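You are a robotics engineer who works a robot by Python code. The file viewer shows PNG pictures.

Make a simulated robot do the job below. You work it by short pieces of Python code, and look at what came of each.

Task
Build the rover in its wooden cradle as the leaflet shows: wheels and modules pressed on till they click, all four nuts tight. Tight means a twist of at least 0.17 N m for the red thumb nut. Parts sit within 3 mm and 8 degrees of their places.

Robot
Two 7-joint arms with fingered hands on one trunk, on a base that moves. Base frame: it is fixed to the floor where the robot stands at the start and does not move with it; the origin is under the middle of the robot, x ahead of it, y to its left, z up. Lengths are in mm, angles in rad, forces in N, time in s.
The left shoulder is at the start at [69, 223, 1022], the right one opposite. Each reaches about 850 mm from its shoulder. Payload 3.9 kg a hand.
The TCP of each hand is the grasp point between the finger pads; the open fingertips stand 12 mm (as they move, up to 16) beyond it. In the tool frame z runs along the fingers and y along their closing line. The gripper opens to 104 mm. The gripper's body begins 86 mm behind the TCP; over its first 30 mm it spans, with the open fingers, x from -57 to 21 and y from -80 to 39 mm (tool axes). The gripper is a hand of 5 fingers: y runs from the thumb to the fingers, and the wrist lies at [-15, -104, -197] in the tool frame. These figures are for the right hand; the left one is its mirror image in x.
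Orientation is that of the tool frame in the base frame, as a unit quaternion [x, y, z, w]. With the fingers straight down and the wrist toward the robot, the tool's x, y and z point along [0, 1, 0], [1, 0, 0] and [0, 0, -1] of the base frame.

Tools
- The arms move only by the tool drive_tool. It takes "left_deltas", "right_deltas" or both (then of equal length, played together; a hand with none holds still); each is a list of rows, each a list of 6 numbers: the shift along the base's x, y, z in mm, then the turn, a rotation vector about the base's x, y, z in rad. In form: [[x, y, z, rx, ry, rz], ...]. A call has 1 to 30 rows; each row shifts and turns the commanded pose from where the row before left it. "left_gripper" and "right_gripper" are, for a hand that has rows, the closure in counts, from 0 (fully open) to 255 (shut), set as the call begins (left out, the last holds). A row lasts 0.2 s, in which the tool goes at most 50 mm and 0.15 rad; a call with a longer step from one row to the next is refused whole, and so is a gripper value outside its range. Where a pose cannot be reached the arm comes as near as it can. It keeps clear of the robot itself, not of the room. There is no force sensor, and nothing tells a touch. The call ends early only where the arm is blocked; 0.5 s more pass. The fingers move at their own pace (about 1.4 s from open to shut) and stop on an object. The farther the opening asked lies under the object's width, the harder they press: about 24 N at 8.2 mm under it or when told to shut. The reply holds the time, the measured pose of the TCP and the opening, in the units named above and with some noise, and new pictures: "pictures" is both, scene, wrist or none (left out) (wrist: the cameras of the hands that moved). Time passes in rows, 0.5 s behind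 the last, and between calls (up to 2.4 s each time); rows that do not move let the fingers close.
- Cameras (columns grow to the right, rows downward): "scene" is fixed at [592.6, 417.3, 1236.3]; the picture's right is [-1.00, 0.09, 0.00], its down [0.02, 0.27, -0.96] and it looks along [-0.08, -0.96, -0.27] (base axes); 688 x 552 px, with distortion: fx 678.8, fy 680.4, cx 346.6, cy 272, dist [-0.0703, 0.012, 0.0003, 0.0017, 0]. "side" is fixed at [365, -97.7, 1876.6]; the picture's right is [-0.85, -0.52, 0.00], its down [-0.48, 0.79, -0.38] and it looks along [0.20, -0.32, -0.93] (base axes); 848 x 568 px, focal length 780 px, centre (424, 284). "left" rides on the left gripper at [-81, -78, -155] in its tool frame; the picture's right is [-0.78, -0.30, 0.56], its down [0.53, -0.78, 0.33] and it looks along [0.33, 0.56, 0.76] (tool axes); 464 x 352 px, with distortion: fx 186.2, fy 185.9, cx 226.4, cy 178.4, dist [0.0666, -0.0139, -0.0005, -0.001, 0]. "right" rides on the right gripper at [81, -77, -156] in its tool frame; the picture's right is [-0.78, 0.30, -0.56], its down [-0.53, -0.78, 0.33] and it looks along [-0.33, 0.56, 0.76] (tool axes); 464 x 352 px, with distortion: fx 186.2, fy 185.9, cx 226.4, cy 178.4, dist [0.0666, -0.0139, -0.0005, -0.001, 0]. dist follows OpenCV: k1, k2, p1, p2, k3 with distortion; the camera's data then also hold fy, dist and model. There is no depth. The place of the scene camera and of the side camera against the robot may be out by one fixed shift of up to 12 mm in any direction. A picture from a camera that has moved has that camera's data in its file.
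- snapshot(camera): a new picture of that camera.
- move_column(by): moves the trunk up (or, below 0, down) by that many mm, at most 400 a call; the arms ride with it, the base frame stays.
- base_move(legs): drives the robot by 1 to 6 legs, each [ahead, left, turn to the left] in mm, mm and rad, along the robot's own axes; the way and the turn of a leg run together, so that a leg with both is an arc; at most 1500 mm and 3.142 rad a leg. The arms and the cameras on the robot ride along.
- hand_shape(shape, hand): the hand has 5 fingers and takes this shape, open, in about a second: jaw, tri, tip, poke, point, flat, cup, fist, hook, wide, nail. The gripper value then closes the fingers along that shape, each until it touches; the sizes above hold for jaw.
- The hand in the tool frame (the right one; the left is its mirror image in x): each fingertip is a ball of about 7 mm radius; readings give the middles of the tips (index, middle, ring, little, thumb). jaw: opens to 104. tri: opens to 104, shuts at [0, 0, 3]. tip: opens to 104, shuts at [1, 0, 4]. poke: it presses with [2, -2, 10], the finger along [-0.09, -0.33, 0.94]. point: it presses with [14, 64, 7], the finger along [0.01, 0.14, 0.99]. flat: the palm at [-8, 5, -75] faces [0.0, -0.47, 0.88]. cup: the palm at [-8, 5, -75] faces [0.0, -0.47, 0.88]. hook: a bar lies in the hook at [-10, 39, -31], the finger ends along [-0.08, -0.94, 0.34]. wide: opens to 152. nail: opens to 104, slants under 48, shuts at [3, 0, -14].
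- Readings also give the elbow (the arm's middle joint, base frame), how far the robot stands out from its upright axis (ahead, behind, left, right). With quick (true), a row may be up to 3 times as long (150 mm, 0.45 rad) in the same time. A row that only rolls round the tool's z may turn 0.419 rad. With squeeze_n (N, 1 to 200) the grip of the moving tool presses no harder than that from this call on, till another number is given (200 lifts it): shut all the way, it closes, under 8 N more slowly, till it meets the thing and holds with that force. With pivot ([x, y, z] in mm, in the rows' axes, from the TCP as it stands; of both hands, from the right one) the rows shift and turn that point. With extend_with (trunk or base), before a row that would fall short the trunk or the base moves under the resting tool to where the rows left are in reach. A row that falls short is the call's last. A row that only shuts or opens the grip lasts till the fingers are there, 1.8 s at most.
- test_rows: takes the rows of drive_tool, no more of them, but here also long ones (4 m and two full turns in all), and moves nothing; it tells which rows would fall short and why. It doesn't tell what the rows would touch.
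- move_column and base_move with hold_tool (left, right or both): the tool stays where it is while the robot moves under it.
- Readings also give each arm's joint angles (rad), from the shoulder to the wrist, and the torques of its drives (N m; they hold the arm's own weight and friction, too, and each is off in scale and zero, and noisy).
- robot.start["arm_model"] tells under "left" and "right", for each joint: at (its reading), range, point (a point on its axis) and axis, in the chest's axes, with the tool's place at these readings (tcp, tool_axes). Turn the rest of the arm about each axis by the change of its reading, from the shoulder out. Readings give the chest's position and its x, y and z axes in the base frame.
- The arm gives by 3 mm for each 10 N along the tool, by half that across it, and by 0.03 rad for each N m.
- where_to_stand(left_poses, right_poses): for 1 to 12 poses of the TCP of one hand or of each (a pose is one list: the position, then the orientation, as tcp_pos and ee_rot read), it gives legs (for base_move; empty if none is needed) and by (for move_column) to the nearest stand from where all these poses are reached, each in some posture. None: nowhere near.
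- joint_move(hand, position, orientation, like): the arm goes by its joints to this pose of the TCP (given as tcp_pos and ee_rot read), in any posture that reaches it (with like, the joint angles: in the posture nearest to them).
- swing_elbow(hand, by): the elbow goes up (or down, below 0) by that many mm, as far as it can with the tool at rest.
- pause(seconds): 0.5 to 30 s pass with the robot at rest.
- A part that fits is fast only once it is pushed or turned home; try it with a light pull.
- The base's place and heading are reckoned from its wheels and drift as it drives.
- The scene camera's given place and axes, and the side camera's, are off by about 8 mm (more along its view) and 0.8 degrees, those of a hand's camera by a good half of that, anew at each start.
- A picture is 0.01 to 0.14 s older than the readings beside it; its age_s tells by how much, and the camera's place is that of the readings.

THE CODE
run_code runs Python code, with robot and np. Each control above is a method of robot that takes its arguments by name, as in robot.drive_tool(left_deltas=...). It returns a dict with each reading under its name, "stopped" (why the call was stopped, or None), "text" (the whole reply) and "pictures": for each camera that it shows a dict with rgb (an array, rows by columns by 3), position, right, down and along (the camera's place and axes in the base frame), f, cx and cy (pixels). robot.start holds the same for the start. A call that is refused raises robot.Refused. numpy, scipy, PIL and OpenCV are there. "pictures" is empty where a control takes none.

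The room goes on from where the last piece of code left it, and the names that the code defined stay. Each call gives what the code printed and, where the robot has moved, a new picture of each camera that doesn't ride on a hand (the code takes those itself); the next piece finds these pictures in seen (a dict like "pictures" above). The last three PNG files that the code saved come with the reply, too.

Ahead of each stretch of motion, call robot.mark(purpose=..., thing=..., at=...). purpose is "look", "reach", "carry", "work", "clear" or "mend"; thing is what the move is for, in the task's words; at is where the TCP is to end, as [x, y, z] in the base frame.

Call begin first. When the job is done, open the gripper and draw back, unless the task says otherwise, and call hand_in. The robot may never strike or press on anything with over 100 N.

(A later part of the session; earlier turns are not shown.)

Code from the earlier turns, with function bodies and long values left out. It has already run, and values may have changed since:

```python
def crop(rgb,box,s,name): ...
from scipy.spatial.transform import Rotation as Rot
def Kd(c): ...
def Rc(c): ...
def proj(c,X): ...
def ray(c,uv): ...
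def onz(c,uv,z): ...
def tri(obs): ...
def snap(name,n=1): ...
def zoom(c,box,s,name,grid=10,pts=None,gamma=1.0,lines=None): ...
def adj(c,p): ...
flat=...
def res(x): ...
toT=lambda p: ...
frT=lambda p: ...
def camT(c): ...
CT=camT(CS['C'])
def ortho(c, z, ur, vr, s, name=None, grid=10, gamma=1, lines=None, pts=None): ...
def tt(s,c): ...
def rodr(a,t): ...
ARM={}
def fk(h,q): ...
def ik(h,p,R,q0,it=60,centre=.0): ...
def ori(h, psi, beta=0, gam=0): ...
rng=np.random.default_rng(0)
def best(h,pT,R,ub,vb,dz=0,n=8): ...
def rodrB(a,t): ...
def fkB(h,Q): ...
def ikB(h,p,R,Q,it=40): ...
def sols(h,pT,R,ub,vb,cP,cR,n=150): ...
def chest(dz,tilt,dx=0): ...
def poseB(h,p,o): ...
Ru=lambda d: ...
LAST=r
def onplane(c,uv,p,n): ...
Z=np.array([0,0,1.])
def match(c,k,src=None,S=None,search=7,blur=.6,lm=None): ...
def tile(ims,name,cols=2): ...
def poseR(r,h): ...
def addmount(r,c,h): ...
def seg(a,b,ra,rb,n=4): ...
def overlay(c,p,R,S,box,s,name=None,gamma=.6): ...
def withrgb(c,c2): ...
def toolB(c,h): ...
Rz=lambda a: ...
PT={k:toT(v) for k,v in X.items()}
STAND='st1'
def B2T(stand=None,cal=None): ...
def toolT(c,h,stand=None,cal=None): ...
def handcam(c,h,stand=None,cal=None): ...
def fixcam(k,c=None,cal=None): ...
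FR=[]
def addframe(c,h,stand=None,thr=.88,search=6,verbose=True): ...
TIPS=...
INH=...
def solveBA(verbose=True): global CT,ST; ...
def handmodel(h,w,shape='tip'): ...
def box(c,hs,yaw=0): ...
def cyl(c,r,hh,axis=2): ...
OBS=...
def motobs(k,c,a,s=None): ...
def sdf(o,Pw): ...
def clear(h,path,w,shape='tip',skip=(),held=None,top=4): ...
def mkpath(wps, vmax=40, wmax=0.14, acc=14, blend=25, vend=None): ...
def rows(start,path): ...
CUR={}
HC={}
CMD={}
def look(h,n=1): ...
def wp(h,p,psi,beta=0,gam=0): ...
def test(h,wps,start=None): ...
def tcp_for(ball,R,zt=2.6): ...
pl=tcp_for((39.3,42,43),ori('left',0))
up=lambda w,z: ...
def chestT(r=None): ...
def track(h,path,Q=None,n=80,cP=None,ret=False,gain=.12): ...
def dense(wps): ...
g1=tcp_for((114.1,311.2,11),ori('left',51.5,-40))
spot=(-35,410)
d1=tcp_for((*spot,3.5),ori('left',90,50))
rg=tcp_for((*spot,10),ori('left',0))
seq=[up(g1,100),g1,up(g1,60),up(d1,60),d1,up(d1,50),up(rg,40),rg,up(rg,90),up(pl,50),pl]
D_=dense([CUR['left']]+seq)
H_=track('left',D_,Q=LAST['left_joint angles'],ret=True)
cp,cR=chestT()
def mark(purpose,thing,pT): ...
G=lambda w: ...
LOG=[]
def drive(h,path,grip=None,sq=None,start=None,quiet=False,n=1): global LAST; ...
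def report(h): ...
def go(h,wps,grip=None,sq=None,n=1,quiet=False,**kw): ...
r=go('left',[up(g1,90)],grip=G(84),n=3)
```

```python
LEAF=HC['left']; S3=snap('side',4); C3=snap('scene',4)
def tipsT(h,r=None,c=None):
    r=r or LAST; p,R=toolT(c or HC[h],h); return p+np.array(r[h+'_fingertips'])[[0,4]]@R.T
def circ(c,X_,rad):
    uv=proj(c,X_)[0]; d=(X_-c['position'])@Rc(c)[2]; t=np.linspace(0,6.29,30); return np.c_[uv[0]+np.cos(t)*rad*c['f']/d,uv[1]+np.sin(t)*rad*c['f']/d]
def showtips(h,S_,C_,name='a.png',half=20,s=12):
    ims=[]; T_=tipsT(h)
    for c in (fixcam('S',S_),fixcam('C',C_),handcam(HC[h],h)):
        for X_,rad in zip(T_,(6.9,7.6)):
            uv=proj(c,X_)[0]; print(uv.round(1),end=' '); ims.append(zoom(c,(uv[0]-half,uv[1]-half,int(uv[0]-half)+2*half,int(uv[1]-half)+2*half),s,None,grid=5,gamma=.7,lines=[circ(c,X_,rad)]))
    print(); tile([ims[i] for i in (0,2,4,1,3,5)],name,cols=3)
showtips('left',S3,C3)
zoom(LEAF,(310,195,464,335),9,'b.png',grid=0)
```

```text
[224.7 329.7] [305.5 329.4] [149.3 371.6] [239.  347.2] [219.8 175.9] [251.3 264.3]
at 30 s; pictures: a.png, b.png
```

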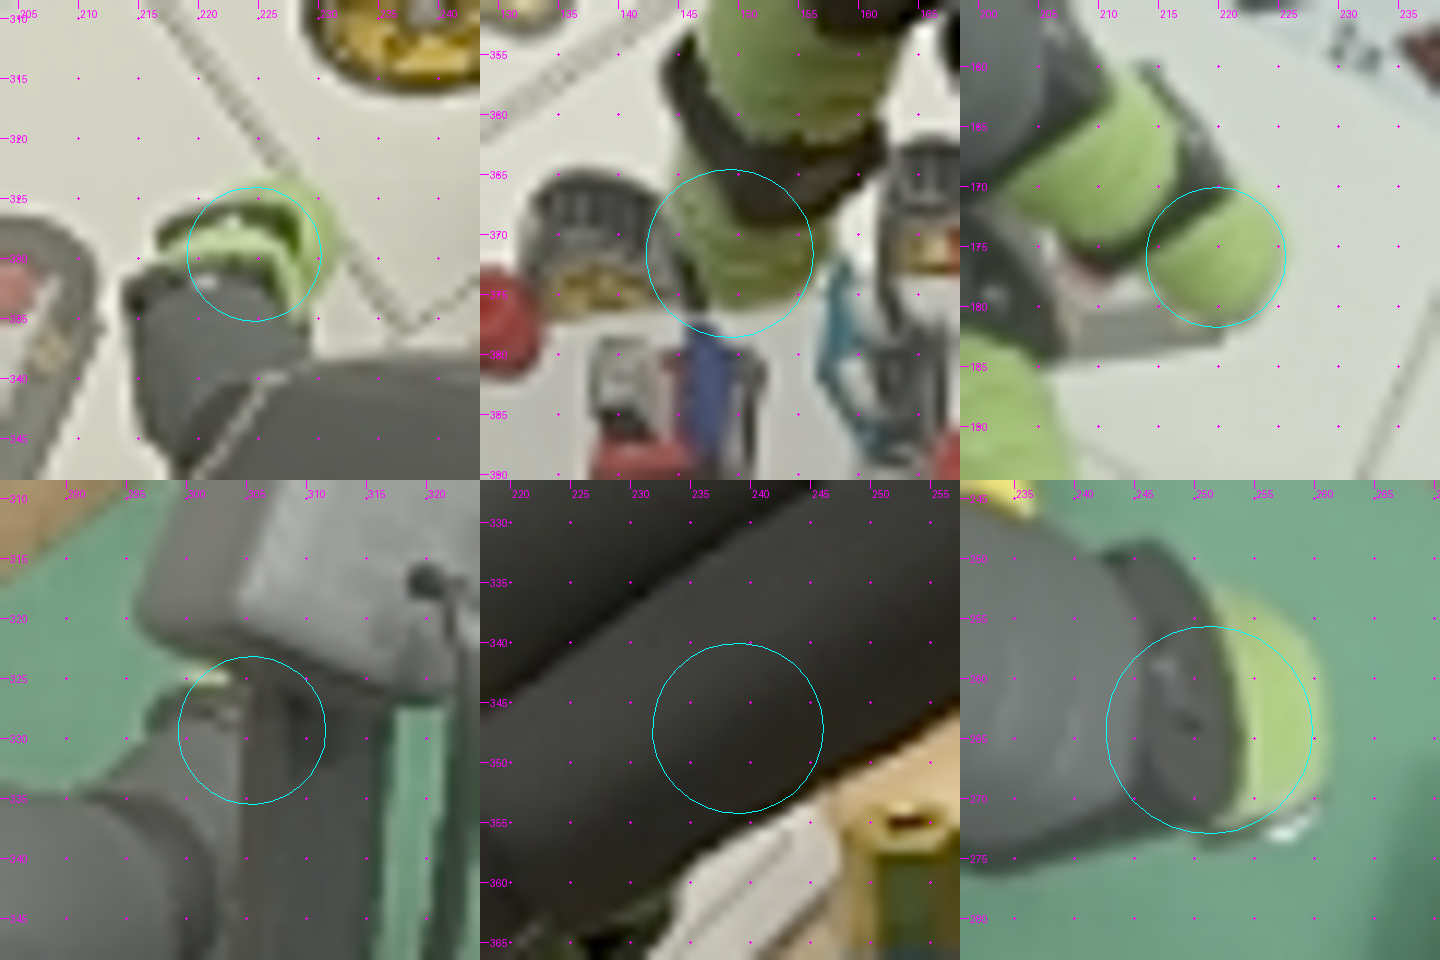

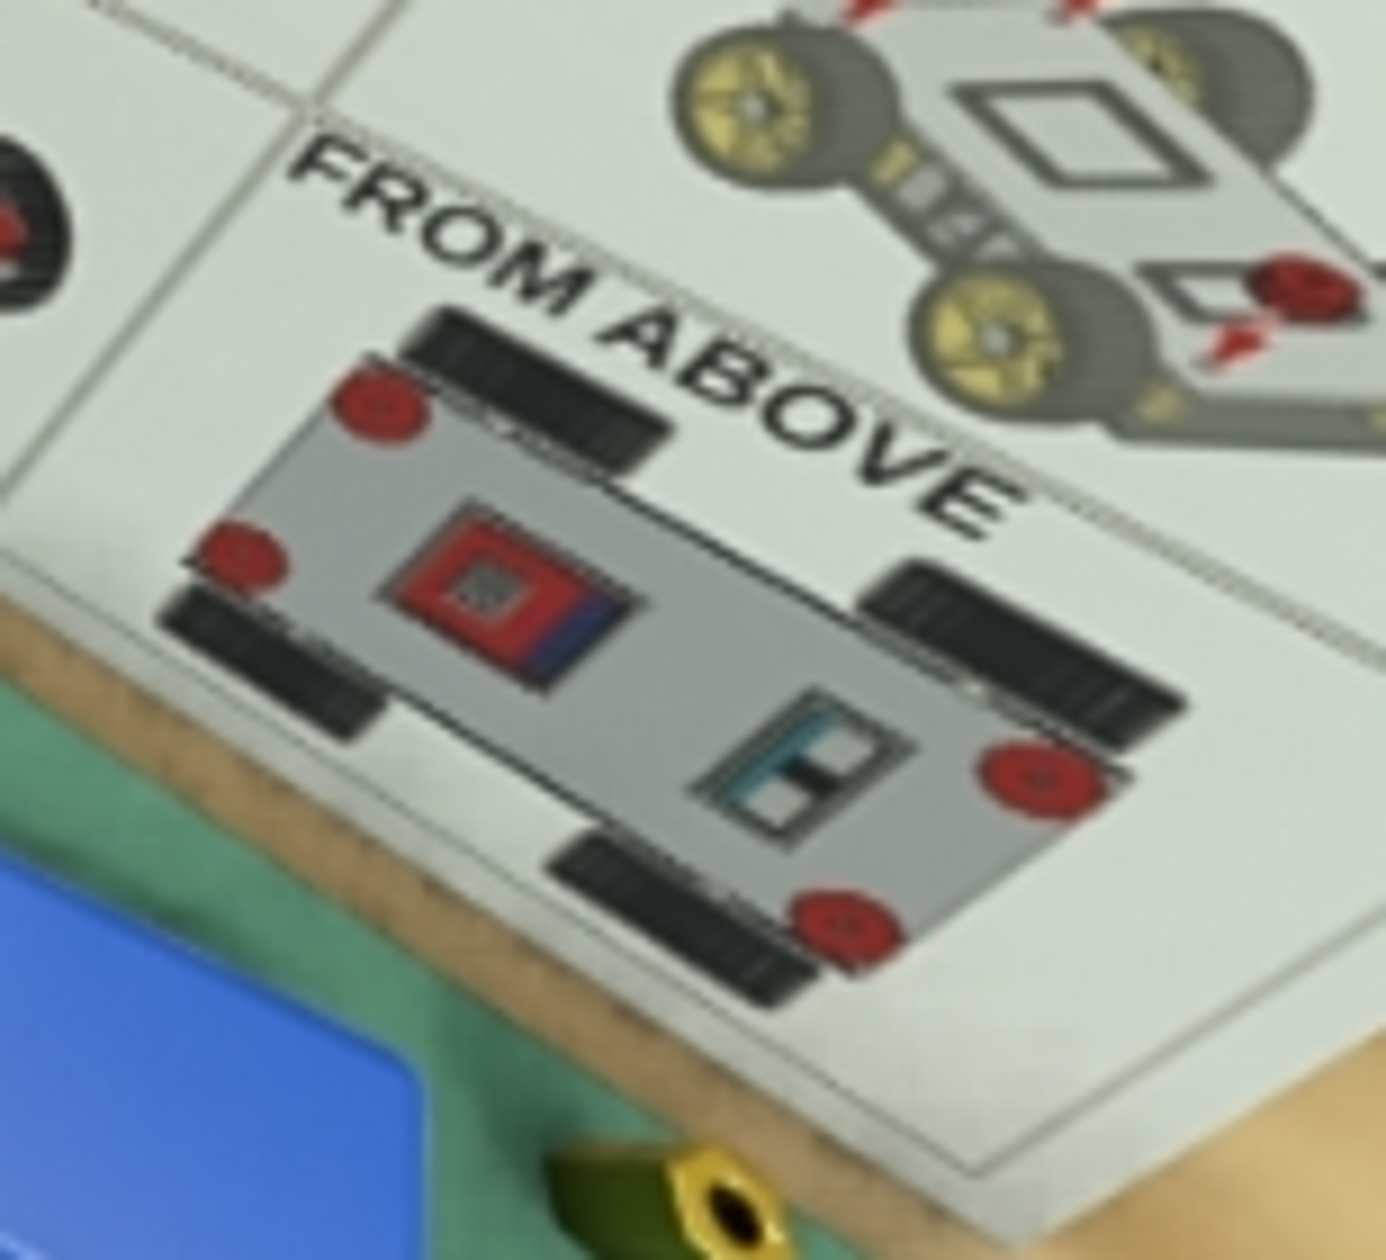

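```python
def addtip(h,i,cam,uv,tp=None):
    tp=np.array(LAST[h+'_fingertips'])[i] if tp is None else np.array(tp,float)
    if cam=='H': INH.append((h,HC[h],tp,uv))
    else: TIPS.append((h,HC[h],STAND,tp,cam,uv))
tp=(0,49.4,3.8)
addtip('left',0,'S',(226.0,329.0),tp); addtip('left',0,'C',(151.0,369.7),tp); addtip('left',0,'H',(220.1,175.9),tp)
for h,c,s_,o in FR:
    for k in list(o):
        if h=='right' and (k.startswith(('ch','sp','n')) or k=='m4'): del o[k]
flat.append(['ch0','ch1','ch2','ch3','bl0','bl1']); flat[0]=['m1','m2','m3','m4']
solveBA()
for h,c,s_,o in FR:
    cc=handcam(c,h,s_); print(h,{k:(uv-proj(cc,PT[k])[0]).round(1).tolist() for k,uv in o.items() if np.linalg.norm(uv-proj(cc,PT[k])[0])>.6})
```

```text
S rms 0.14
C rms 0.19
left st0 8 mean [ 0.16 -0.19] rms 0.3
left st0 14 mean [-0.05 -0.04] rms 0.15
right st0 22 mean [-0.28 -0.28] rms 0.49
right st0 23 mean [ 0.25 -0.06] rms 0.99
left st1 16 mean [-0.06  0.11] rms 0.18
right st1 11 mean [0.23 0.1 ] rms 0.24
left st1 9 mean [0.02 0.01] rms 0.05
tip right C [-0.09  0.1 ]
tip right C [ 0.33 -0.62]
tip left C [ 0.04 -0.6 ]
tip left C [-0.17  0.4 ]
tip left C [ 0.65 -0.18]
tip left C [ 0.38 -0.37]
tip right S [-0.65  0.19]
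tip right S [ 0.09 -0.12]
tip left S [ 0.13 -0.2 ]
tip left C [-0.22  0.41]
inhand left [0.36 1.06]
inhand left [-0.3 -0.4]
inhand right [0.15 1.32]
inhand right [ 0.05 -0.12]
inhand left [-0.38 -0.39]
S [ 7.1712 -1.8777 -6.1989 -0.0008  0.0053 -0.0001]
C [ 1.1104 -6.1696 -3.2976 -0.0013 -0.0006  0.    ]
left [ 3.5002  2.5518 -3.2043  0.0128  0.0017 -0.0008  0.2554 -0.2173  0.436 ]
right [ 3.7016 -6.8206 -3.8437 -0.0039 -0.0001 -0.004  -0.0696 -0.2272  0.0128]
z [-5.9348]
st0 [ 6.6168 -3.4412 -0.0009]
st1 [ 7.4084 -3.3145 -0.0025]
{'sAt': [36.8, 87.8, 64.5], 'sDt': [-36.8, -87.9, 64.5], 'm1': [150.7, 349.3, 0.1], 'm3': [-121.5, -348.9, 0.3], 'w1': [30.4, 300.2, 25.9], 'w4': [49.6, -150.8, 26.2]}
left {'m2': [-0.0, 1.1]}
left {}
right {'w1': [0.3, 0.8], 'w2': [0.5, 0.7], 'w3': [0.3, 0.6], 'dh1': [0.6, -0.2], 'dh3': [0.6, 0.1], 'm2': [1.4, 2.2]}
right {'dh4': [-0.4, -0.4], 'dh2': [-4.0, 5.1], 'm2': [0.7, 0.6], 'm3': [-0.5, -0.3], 'bl1': [-0.1, -0.6]}
left {}
right {}
left {}
at 30 s; pictures: none, as the robot has not moved
```

```python
for h,c,s_,o in FR:
    o.pop('m2',None)
    if h=='right': o.pop('dh2',None)
look('left')
c1=PT['t1'][:2]-[12.4,17.5]; print(c1)
g1=tcp_for((*c1,11),ori('left',51.5,-40),3.2)
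r=go('left',[g1],n=2)
S_=snap('side',2); C_=snap('scene',2); showtips('left',S_,C_,half=30,s=8)
addframe(HC['left'],'left'); zoom(HC['left'],(150,130,320,300),7,'b.png',grid=0)
```

```text
[114.35 311.81]
left t 33.3 at [111.2 312.4  14.1] err [-1.53 -0.74  0.62] [-0.16 -0.43  0.01] w 85.9 idx [ 0.1 49.4  4.4] th [  0.  -50.8   2.5] q [ 1.23  1.09 -1.65  1.86 -2.86  0.92 -0.67]
[243.1 349.9] [317.5 349.8] [161.  449.8] [246.5 421.2] [220.  175.7] [251.3 264.2] 
left 5 {'lf3': [0.7, 0.6], 'lf4': [0.6, 1.1], 'lf6': [0.3, 0.2], 'lf7': [0.4, 0.8], 'lf8': [0.3, 1.2]}
at 34 s; pictures: scene, side, a.png, b.png
```

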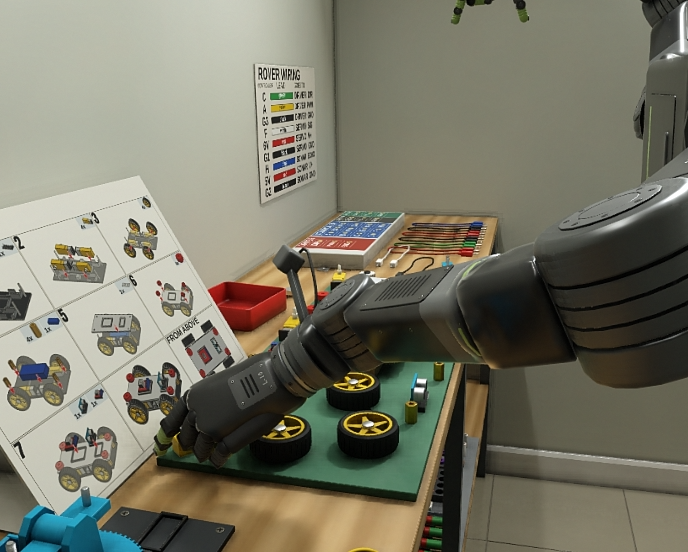

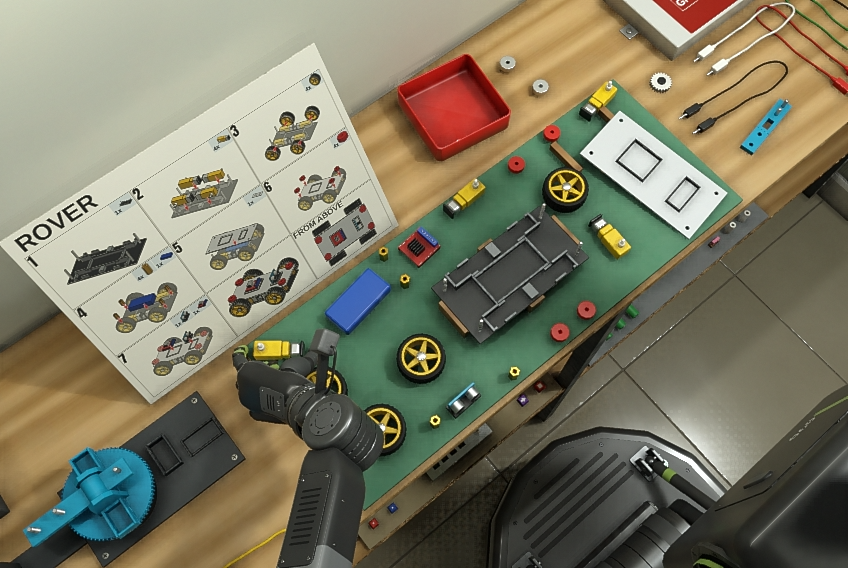

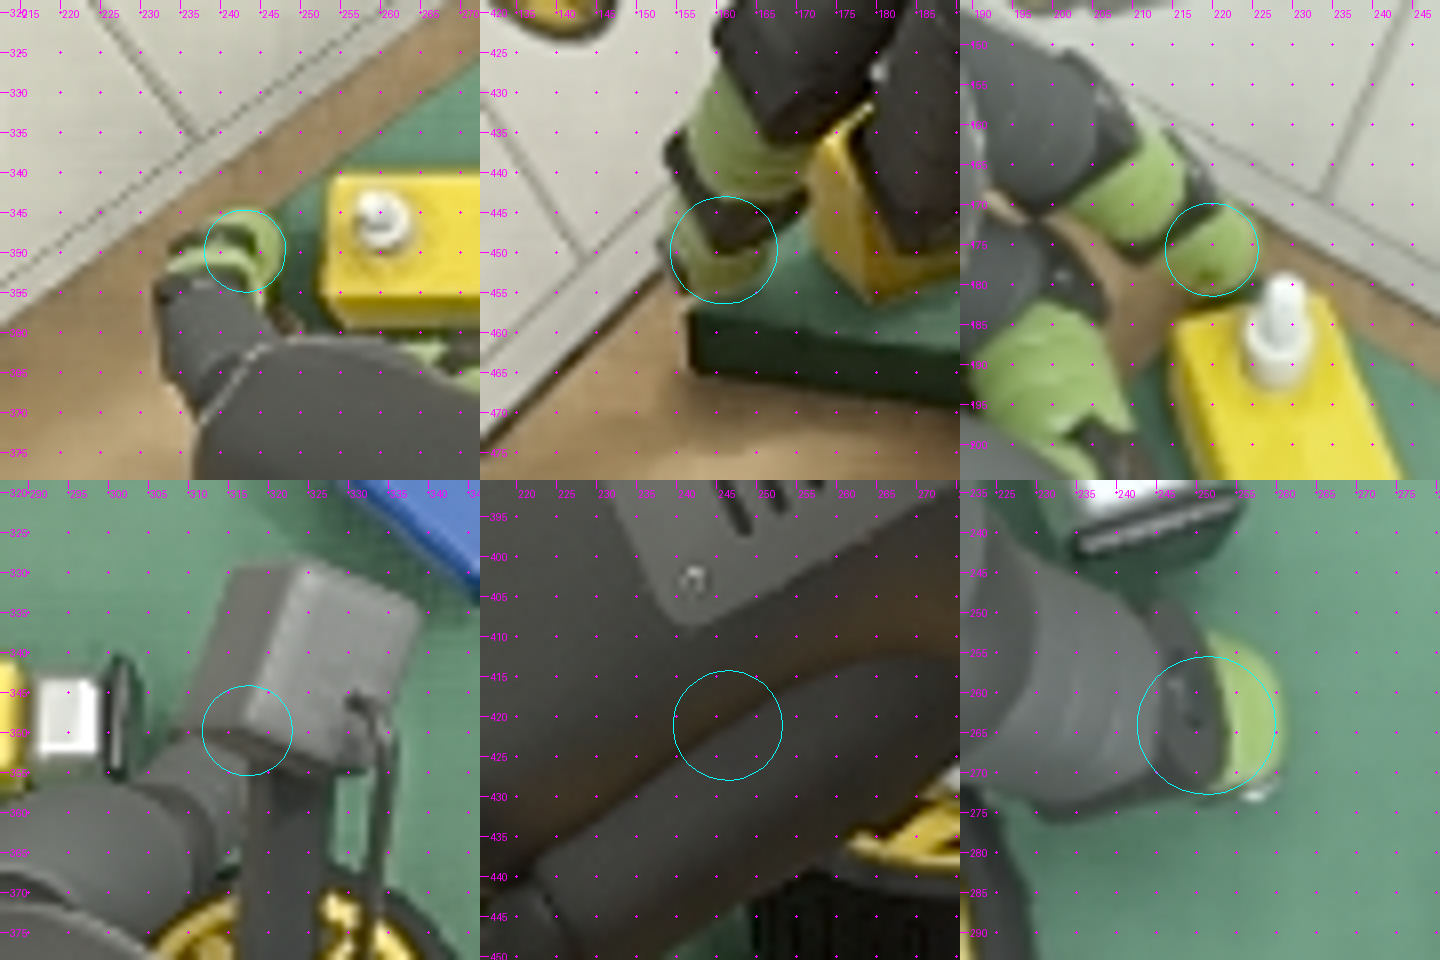

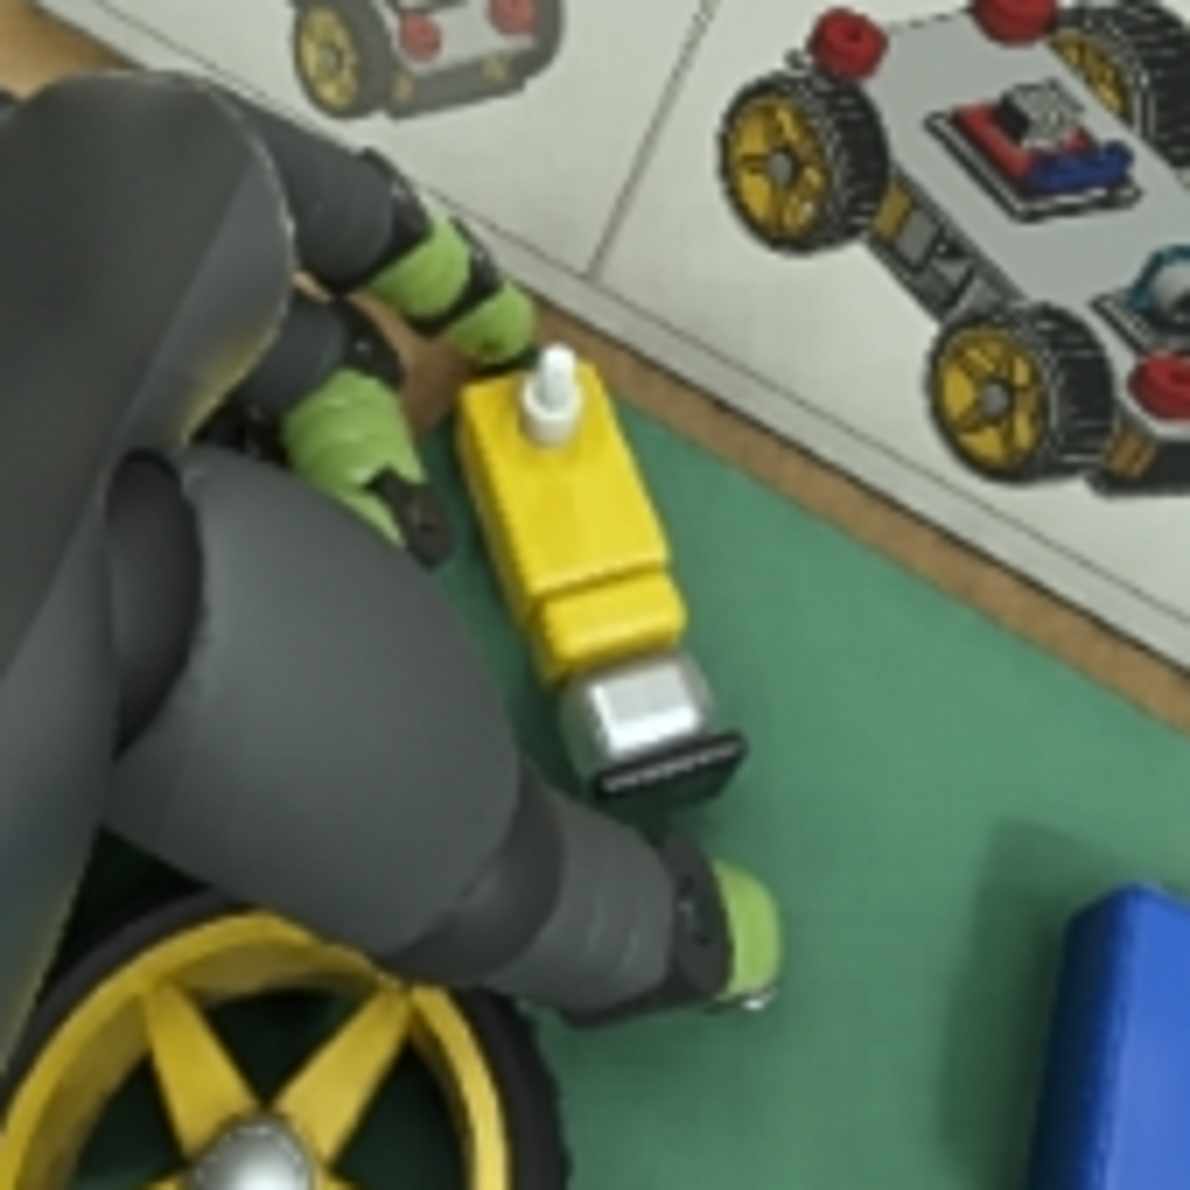

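```python
def grip(h,g,sq=None,n=1,quiet=False):
    global LAST
    kw={h+'_deltas':[[0,0,0,0,0,0]],h+'_gripper':int(g)}
    if sq is not None: kw['squeeze_n']=sq
    r=robot.drive_tool(**kw); LAST=r; look(h,n); addmount(r,HC[h],h)
    if r['stopped']: print('STOPPED',r['stopped'])
    if not quiet: report(h)
    return r
r=grip('left',255,sq=15)
HG=HC['left']; GP=CUR['left']
zoom(HC['left'],(150,130,320,300),6,'a.png',grid=0)
```

```text
left t 38.4 at [111.4 312.2  14.3] err [-1.38 -0.9   0.81] [-0.16 -0.42  0.01] w 60.5 idx [ 1.  34.9  3.9] th [ -0.2 -40.4   3.7] q [ 1.23  1.09 -1.65  1.86 -2.86  0.92 -0.67]
at 39 s; pictures: scene, side, a.png
```

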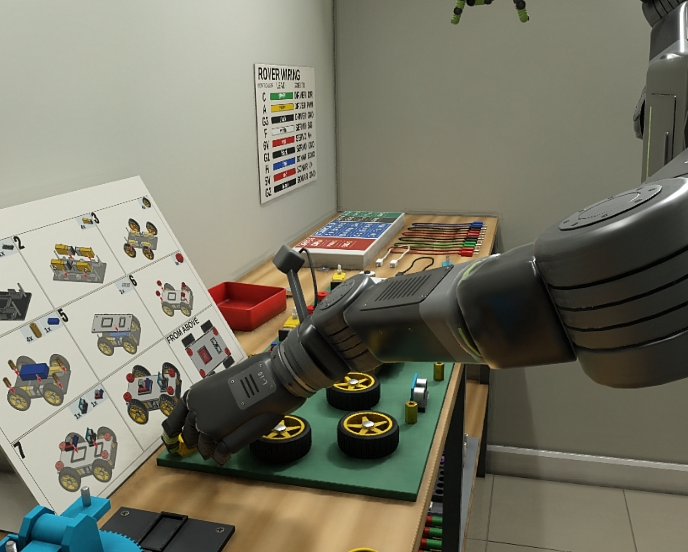

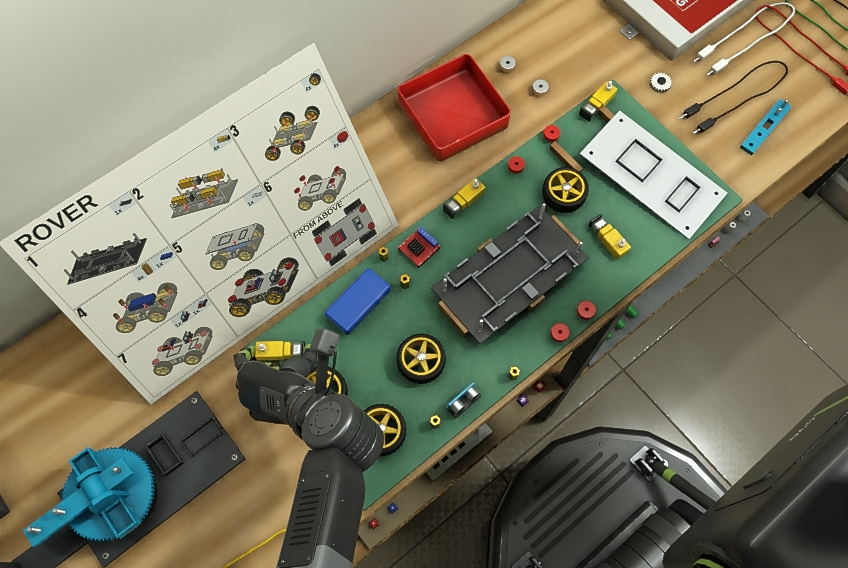

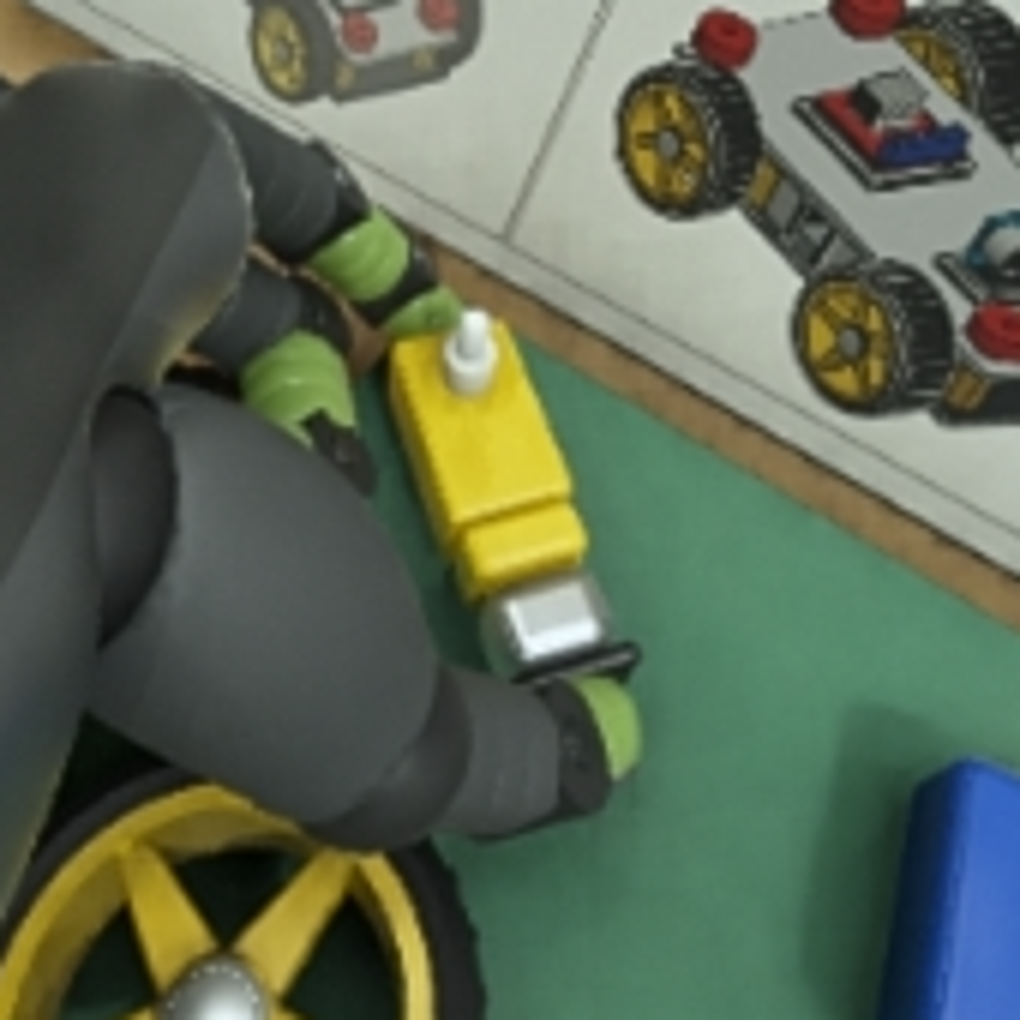

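```python
v_=ray(CT,(415.6,501.2)); o=CT['position']; s_=np.dot(PT['m2'][:2]-o[:2],v_[:2])/np.dot(v_[:2],v_[:2]); print('table z',(o+v_*s_)[2]-PT['m2'][2])
def dirv(a): return np.array([np.cos(np.radians(a)),np.sin(np.radians(a)),0])
def motR(g,s): return np.c_[g,np.cross(s,g),s]   # columns: long axis (to gearbox), width, shaft
def inhand(h,p,R):
    P_,R_=CUR[h]; return R_.T@(np.array(p,float)-P_),R_.T@R
def tool_for(ih,p,R):
    Rt=R@ih[1].T; return np.array(p,float)-Rt@ih[0],Rt
def ymid(h): 
    ft=np.array(LAST[h+'_fingertips']); return (ft[0,1]-6.9+ft[4,1]+7.6)/2
ih=inhand('left',(*c1,9.5),motR(dirv(51.5),Z)); ih[0][1]=ymid('left'); print(ih[0])
d1=tool_for(ih,(-35,410,-8+11.25+1),motR(dirv(90),dirv(0))); print(d1[0],np.degrees(Rot.from_matrix(d1[1]@ori('left',90,50).T).as_rotvec()))
for k in ('M1','M1s'): OBS.pop(k)
def motheld(ih): return np.array([np.r_[ih[0]+ih[1]@[x,0,0],11] for x in (-22,-11,0,11,22)]+[np.r_[ih[0]+ih[1]@[22,0,z],4] for z in (15,24)])
seq=[up(CUR['left'],55),up(d1,62),d1]
pa=mkpath([CUR['left']]+seq,vend=4); print(len(pa),clear('left',pa[2:],61,held=motheld(ih),top=6)); print(test('left',seq))
```

```text
table z -8.232934184774358
[ 1.13 -2.4   5.3 ]
[-30.23 412.39   6.82] [ 0.01 -0.43 -0.14]
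19 [(1.2, 'table', 'held', 16), (17.5, 'leaflet', 'cam', 16), (18.8, 'mat', 'tip', 16), (25.5, 'kitplate', 'fin', 16), (29.5, 'w1', 'held', 3), (66.5, 'w2', 'tip', 14)]
every row is in reach
left fingertips at the last pose, as now bent (base frame): [[597.0, -78.0, 862.0], [624.0, -127.0, 910.0], [619.0, -127.0, 927.0], [614.0, -126.0, 939.0], [572.0, -148.0, 864.0]]
at 41 s; pictures: scene, side
```

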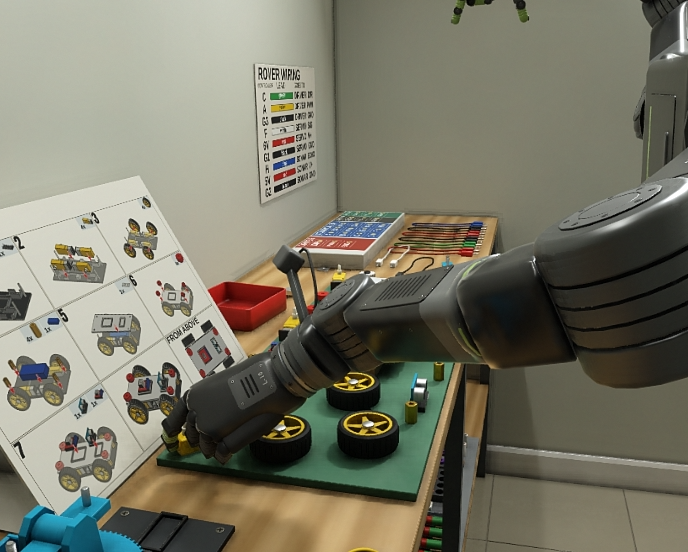

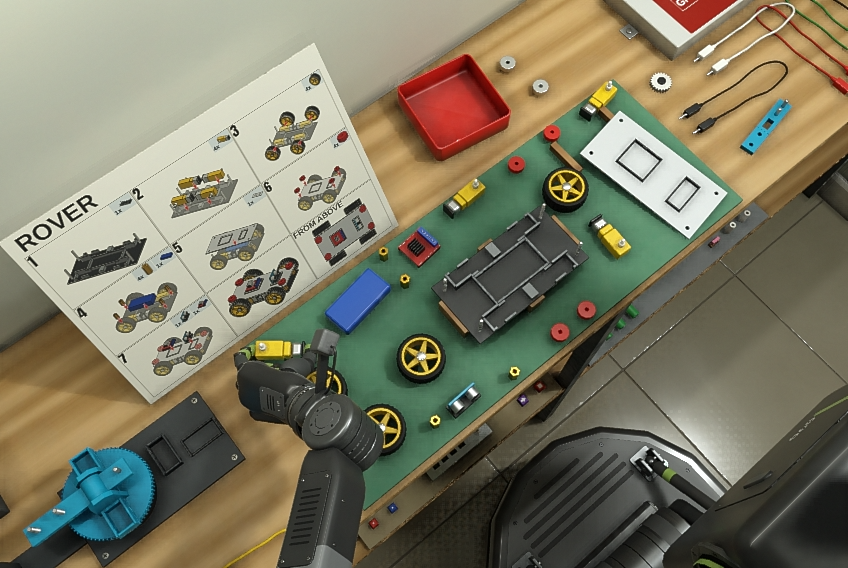

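```python
mark('carry','motor',d1[0])
r=drive('left',mkpath([CUR['left']]+seq[:2]+[up(d1,.5)],vend=4),n=2)
addframe(HC['left'],'left'); zoom(HC['left'],(0,0,464,352),3,'a.png',grid=0)
```

```text
left t 45.3 at [-27.9 413.5   8. ] err [2.36 1.08 0.71] [ 0.02  0.23 -0.24] w 58.8 idx [-0.2 34.6  3.7] th [ -0.2 -40.4   3.7] q [ 1.58  0.54 -2.23  1.01 -1.58  1.96 -1.48]
left 0 {}
at 46 s; pictures: scene, side, a.png
```

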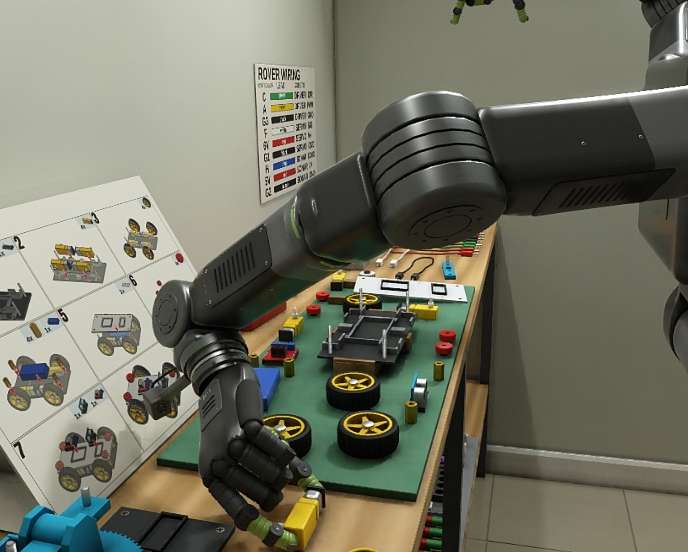

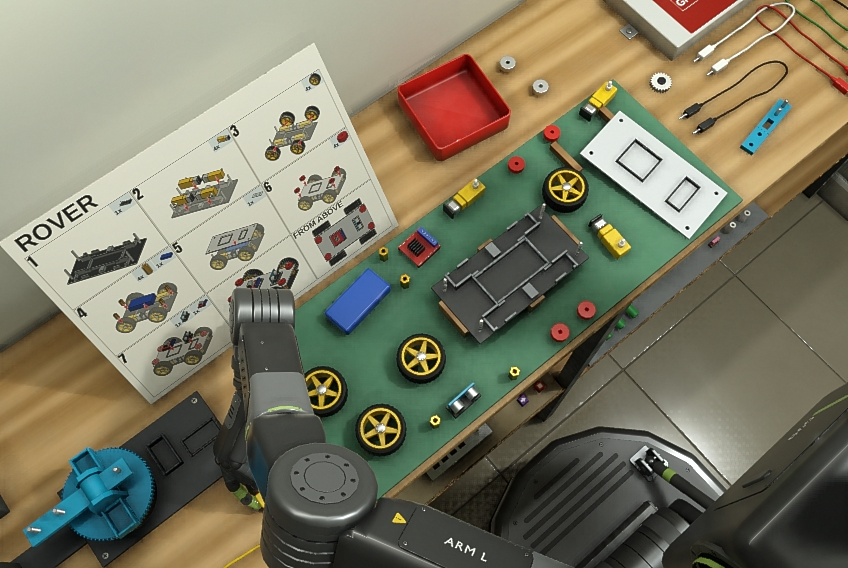

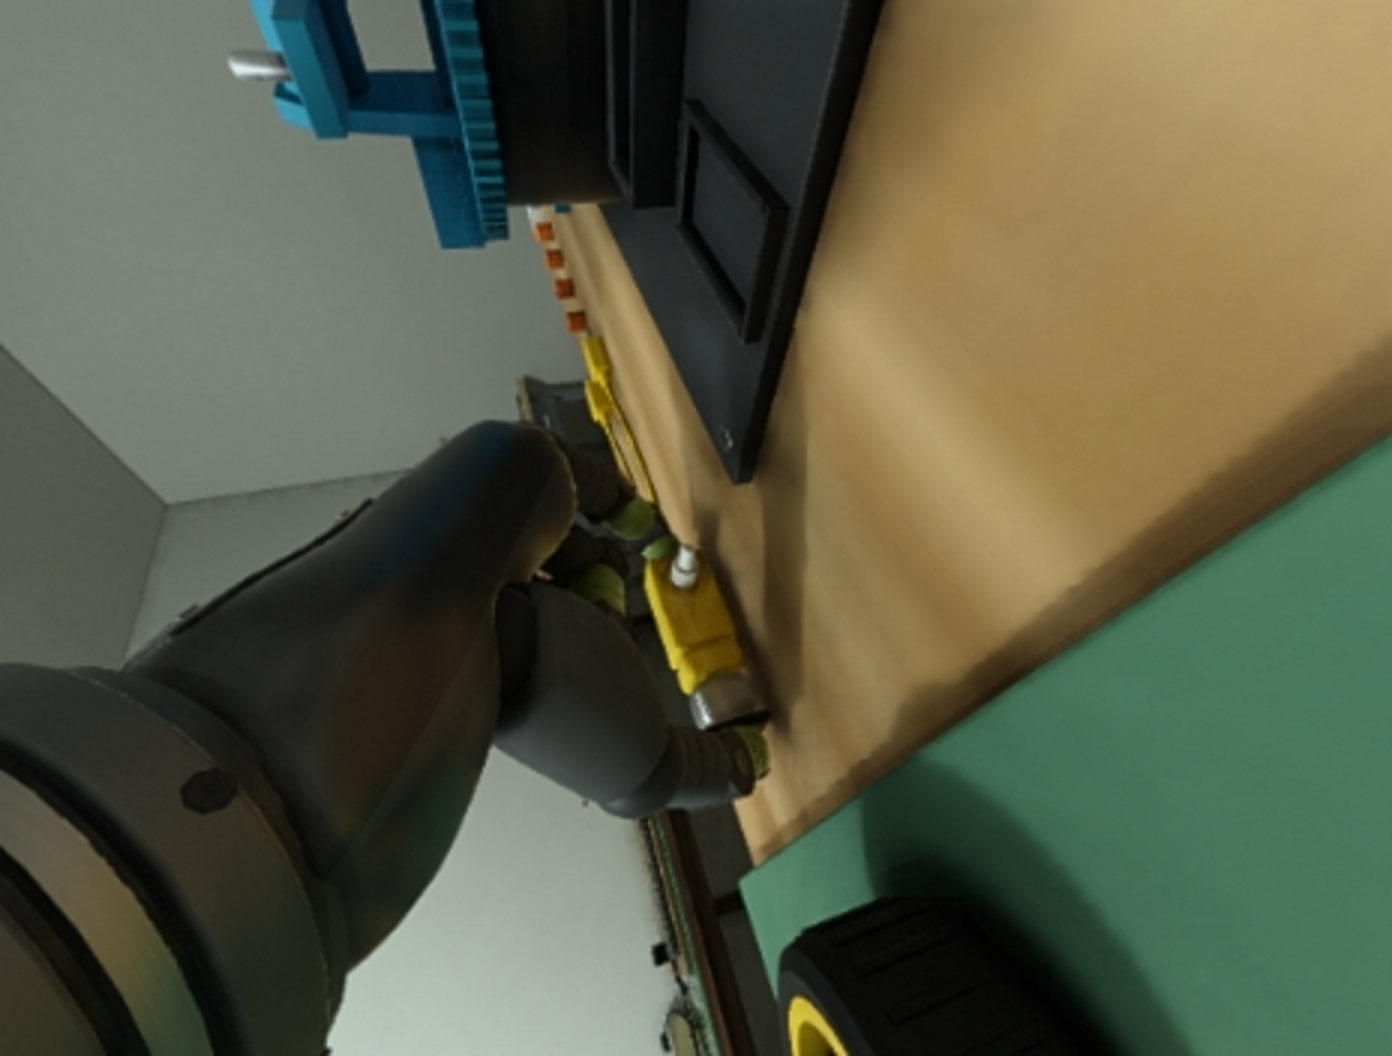

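```python
h='left'
mp=CUR[h][0]+CUR[h][1]@ih[0]; print('motor at',mp)
w0=up(CUR[h],-2)
rg=tcp_for((mp[0],mp[1]+2,-8+17),ori(h,0),3.5)
seq=[up(w0,45),up(rg,42)]
pa=[w0,w0,w0]+mkpath([w0]+seq)
motobs('M1',(mp[0],mp[1],3.2),90,0)
print(len(pa),clear(h,pa,78,top=5)); print(test(h,seq))
mark('reach','motor',rg[0])
r=drive(h,pa,grip=G(78),n=3)
S_=snap('side',3); C_=snap('scene',3)
addframe(HC['left'],'left'); zoom(HC['left'],(0,0,464,352),3,'a.png',grid=0); showtips(h,S_,C_,'b.png')
```

```text
motor at [-32.66 411.1    5.48]
20 [(1.3, 'M1', 'tip', 0), (5.0, 'table', 'tip', 0), (11.4, 'mat', 'tip', 0), (13.8, 'M1s', 'fin', 0), (14.9, 'leaflet', 'cam', 0)]
every row is in reach
left fingertips at the last pose, as now bent (base frame): [[617.0, -122.0, 909.0], [584.0, -101.0, 972.0], [589.0, -85.0, 979.0], [592.0, -74.0, 983.0], [546.0, -96.0, 910.0]]
left t 52.9 at [-33.3 413.3  53.9] err [-0.62  0.16 -0.58] [0.13 0.52 0.1 ] w 77.6 idx [ 0.3 46.1  4.5] th [  0.2 -46.6   3.1] q [ 1.89  1.55 -2.11  2.06 -2.1   0.82 -2.42]
left 6 {'w1': [-0.3, -0.1], 'w2': [-0.7, -0.5], 'm2': [-2.1, -2.7], 'lf3': [0.0, -0.1], 'lf6': [-0.3, -0.1], 'lf7': [-0.3, 0.7]}
[253.  452.1] [296.6 512.5] [252.8 466. ] [354.9 477.3] [220.7 178. ] [249.6 259.2]
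at 54 s; pictures: scene, side, a.png, b.png
```

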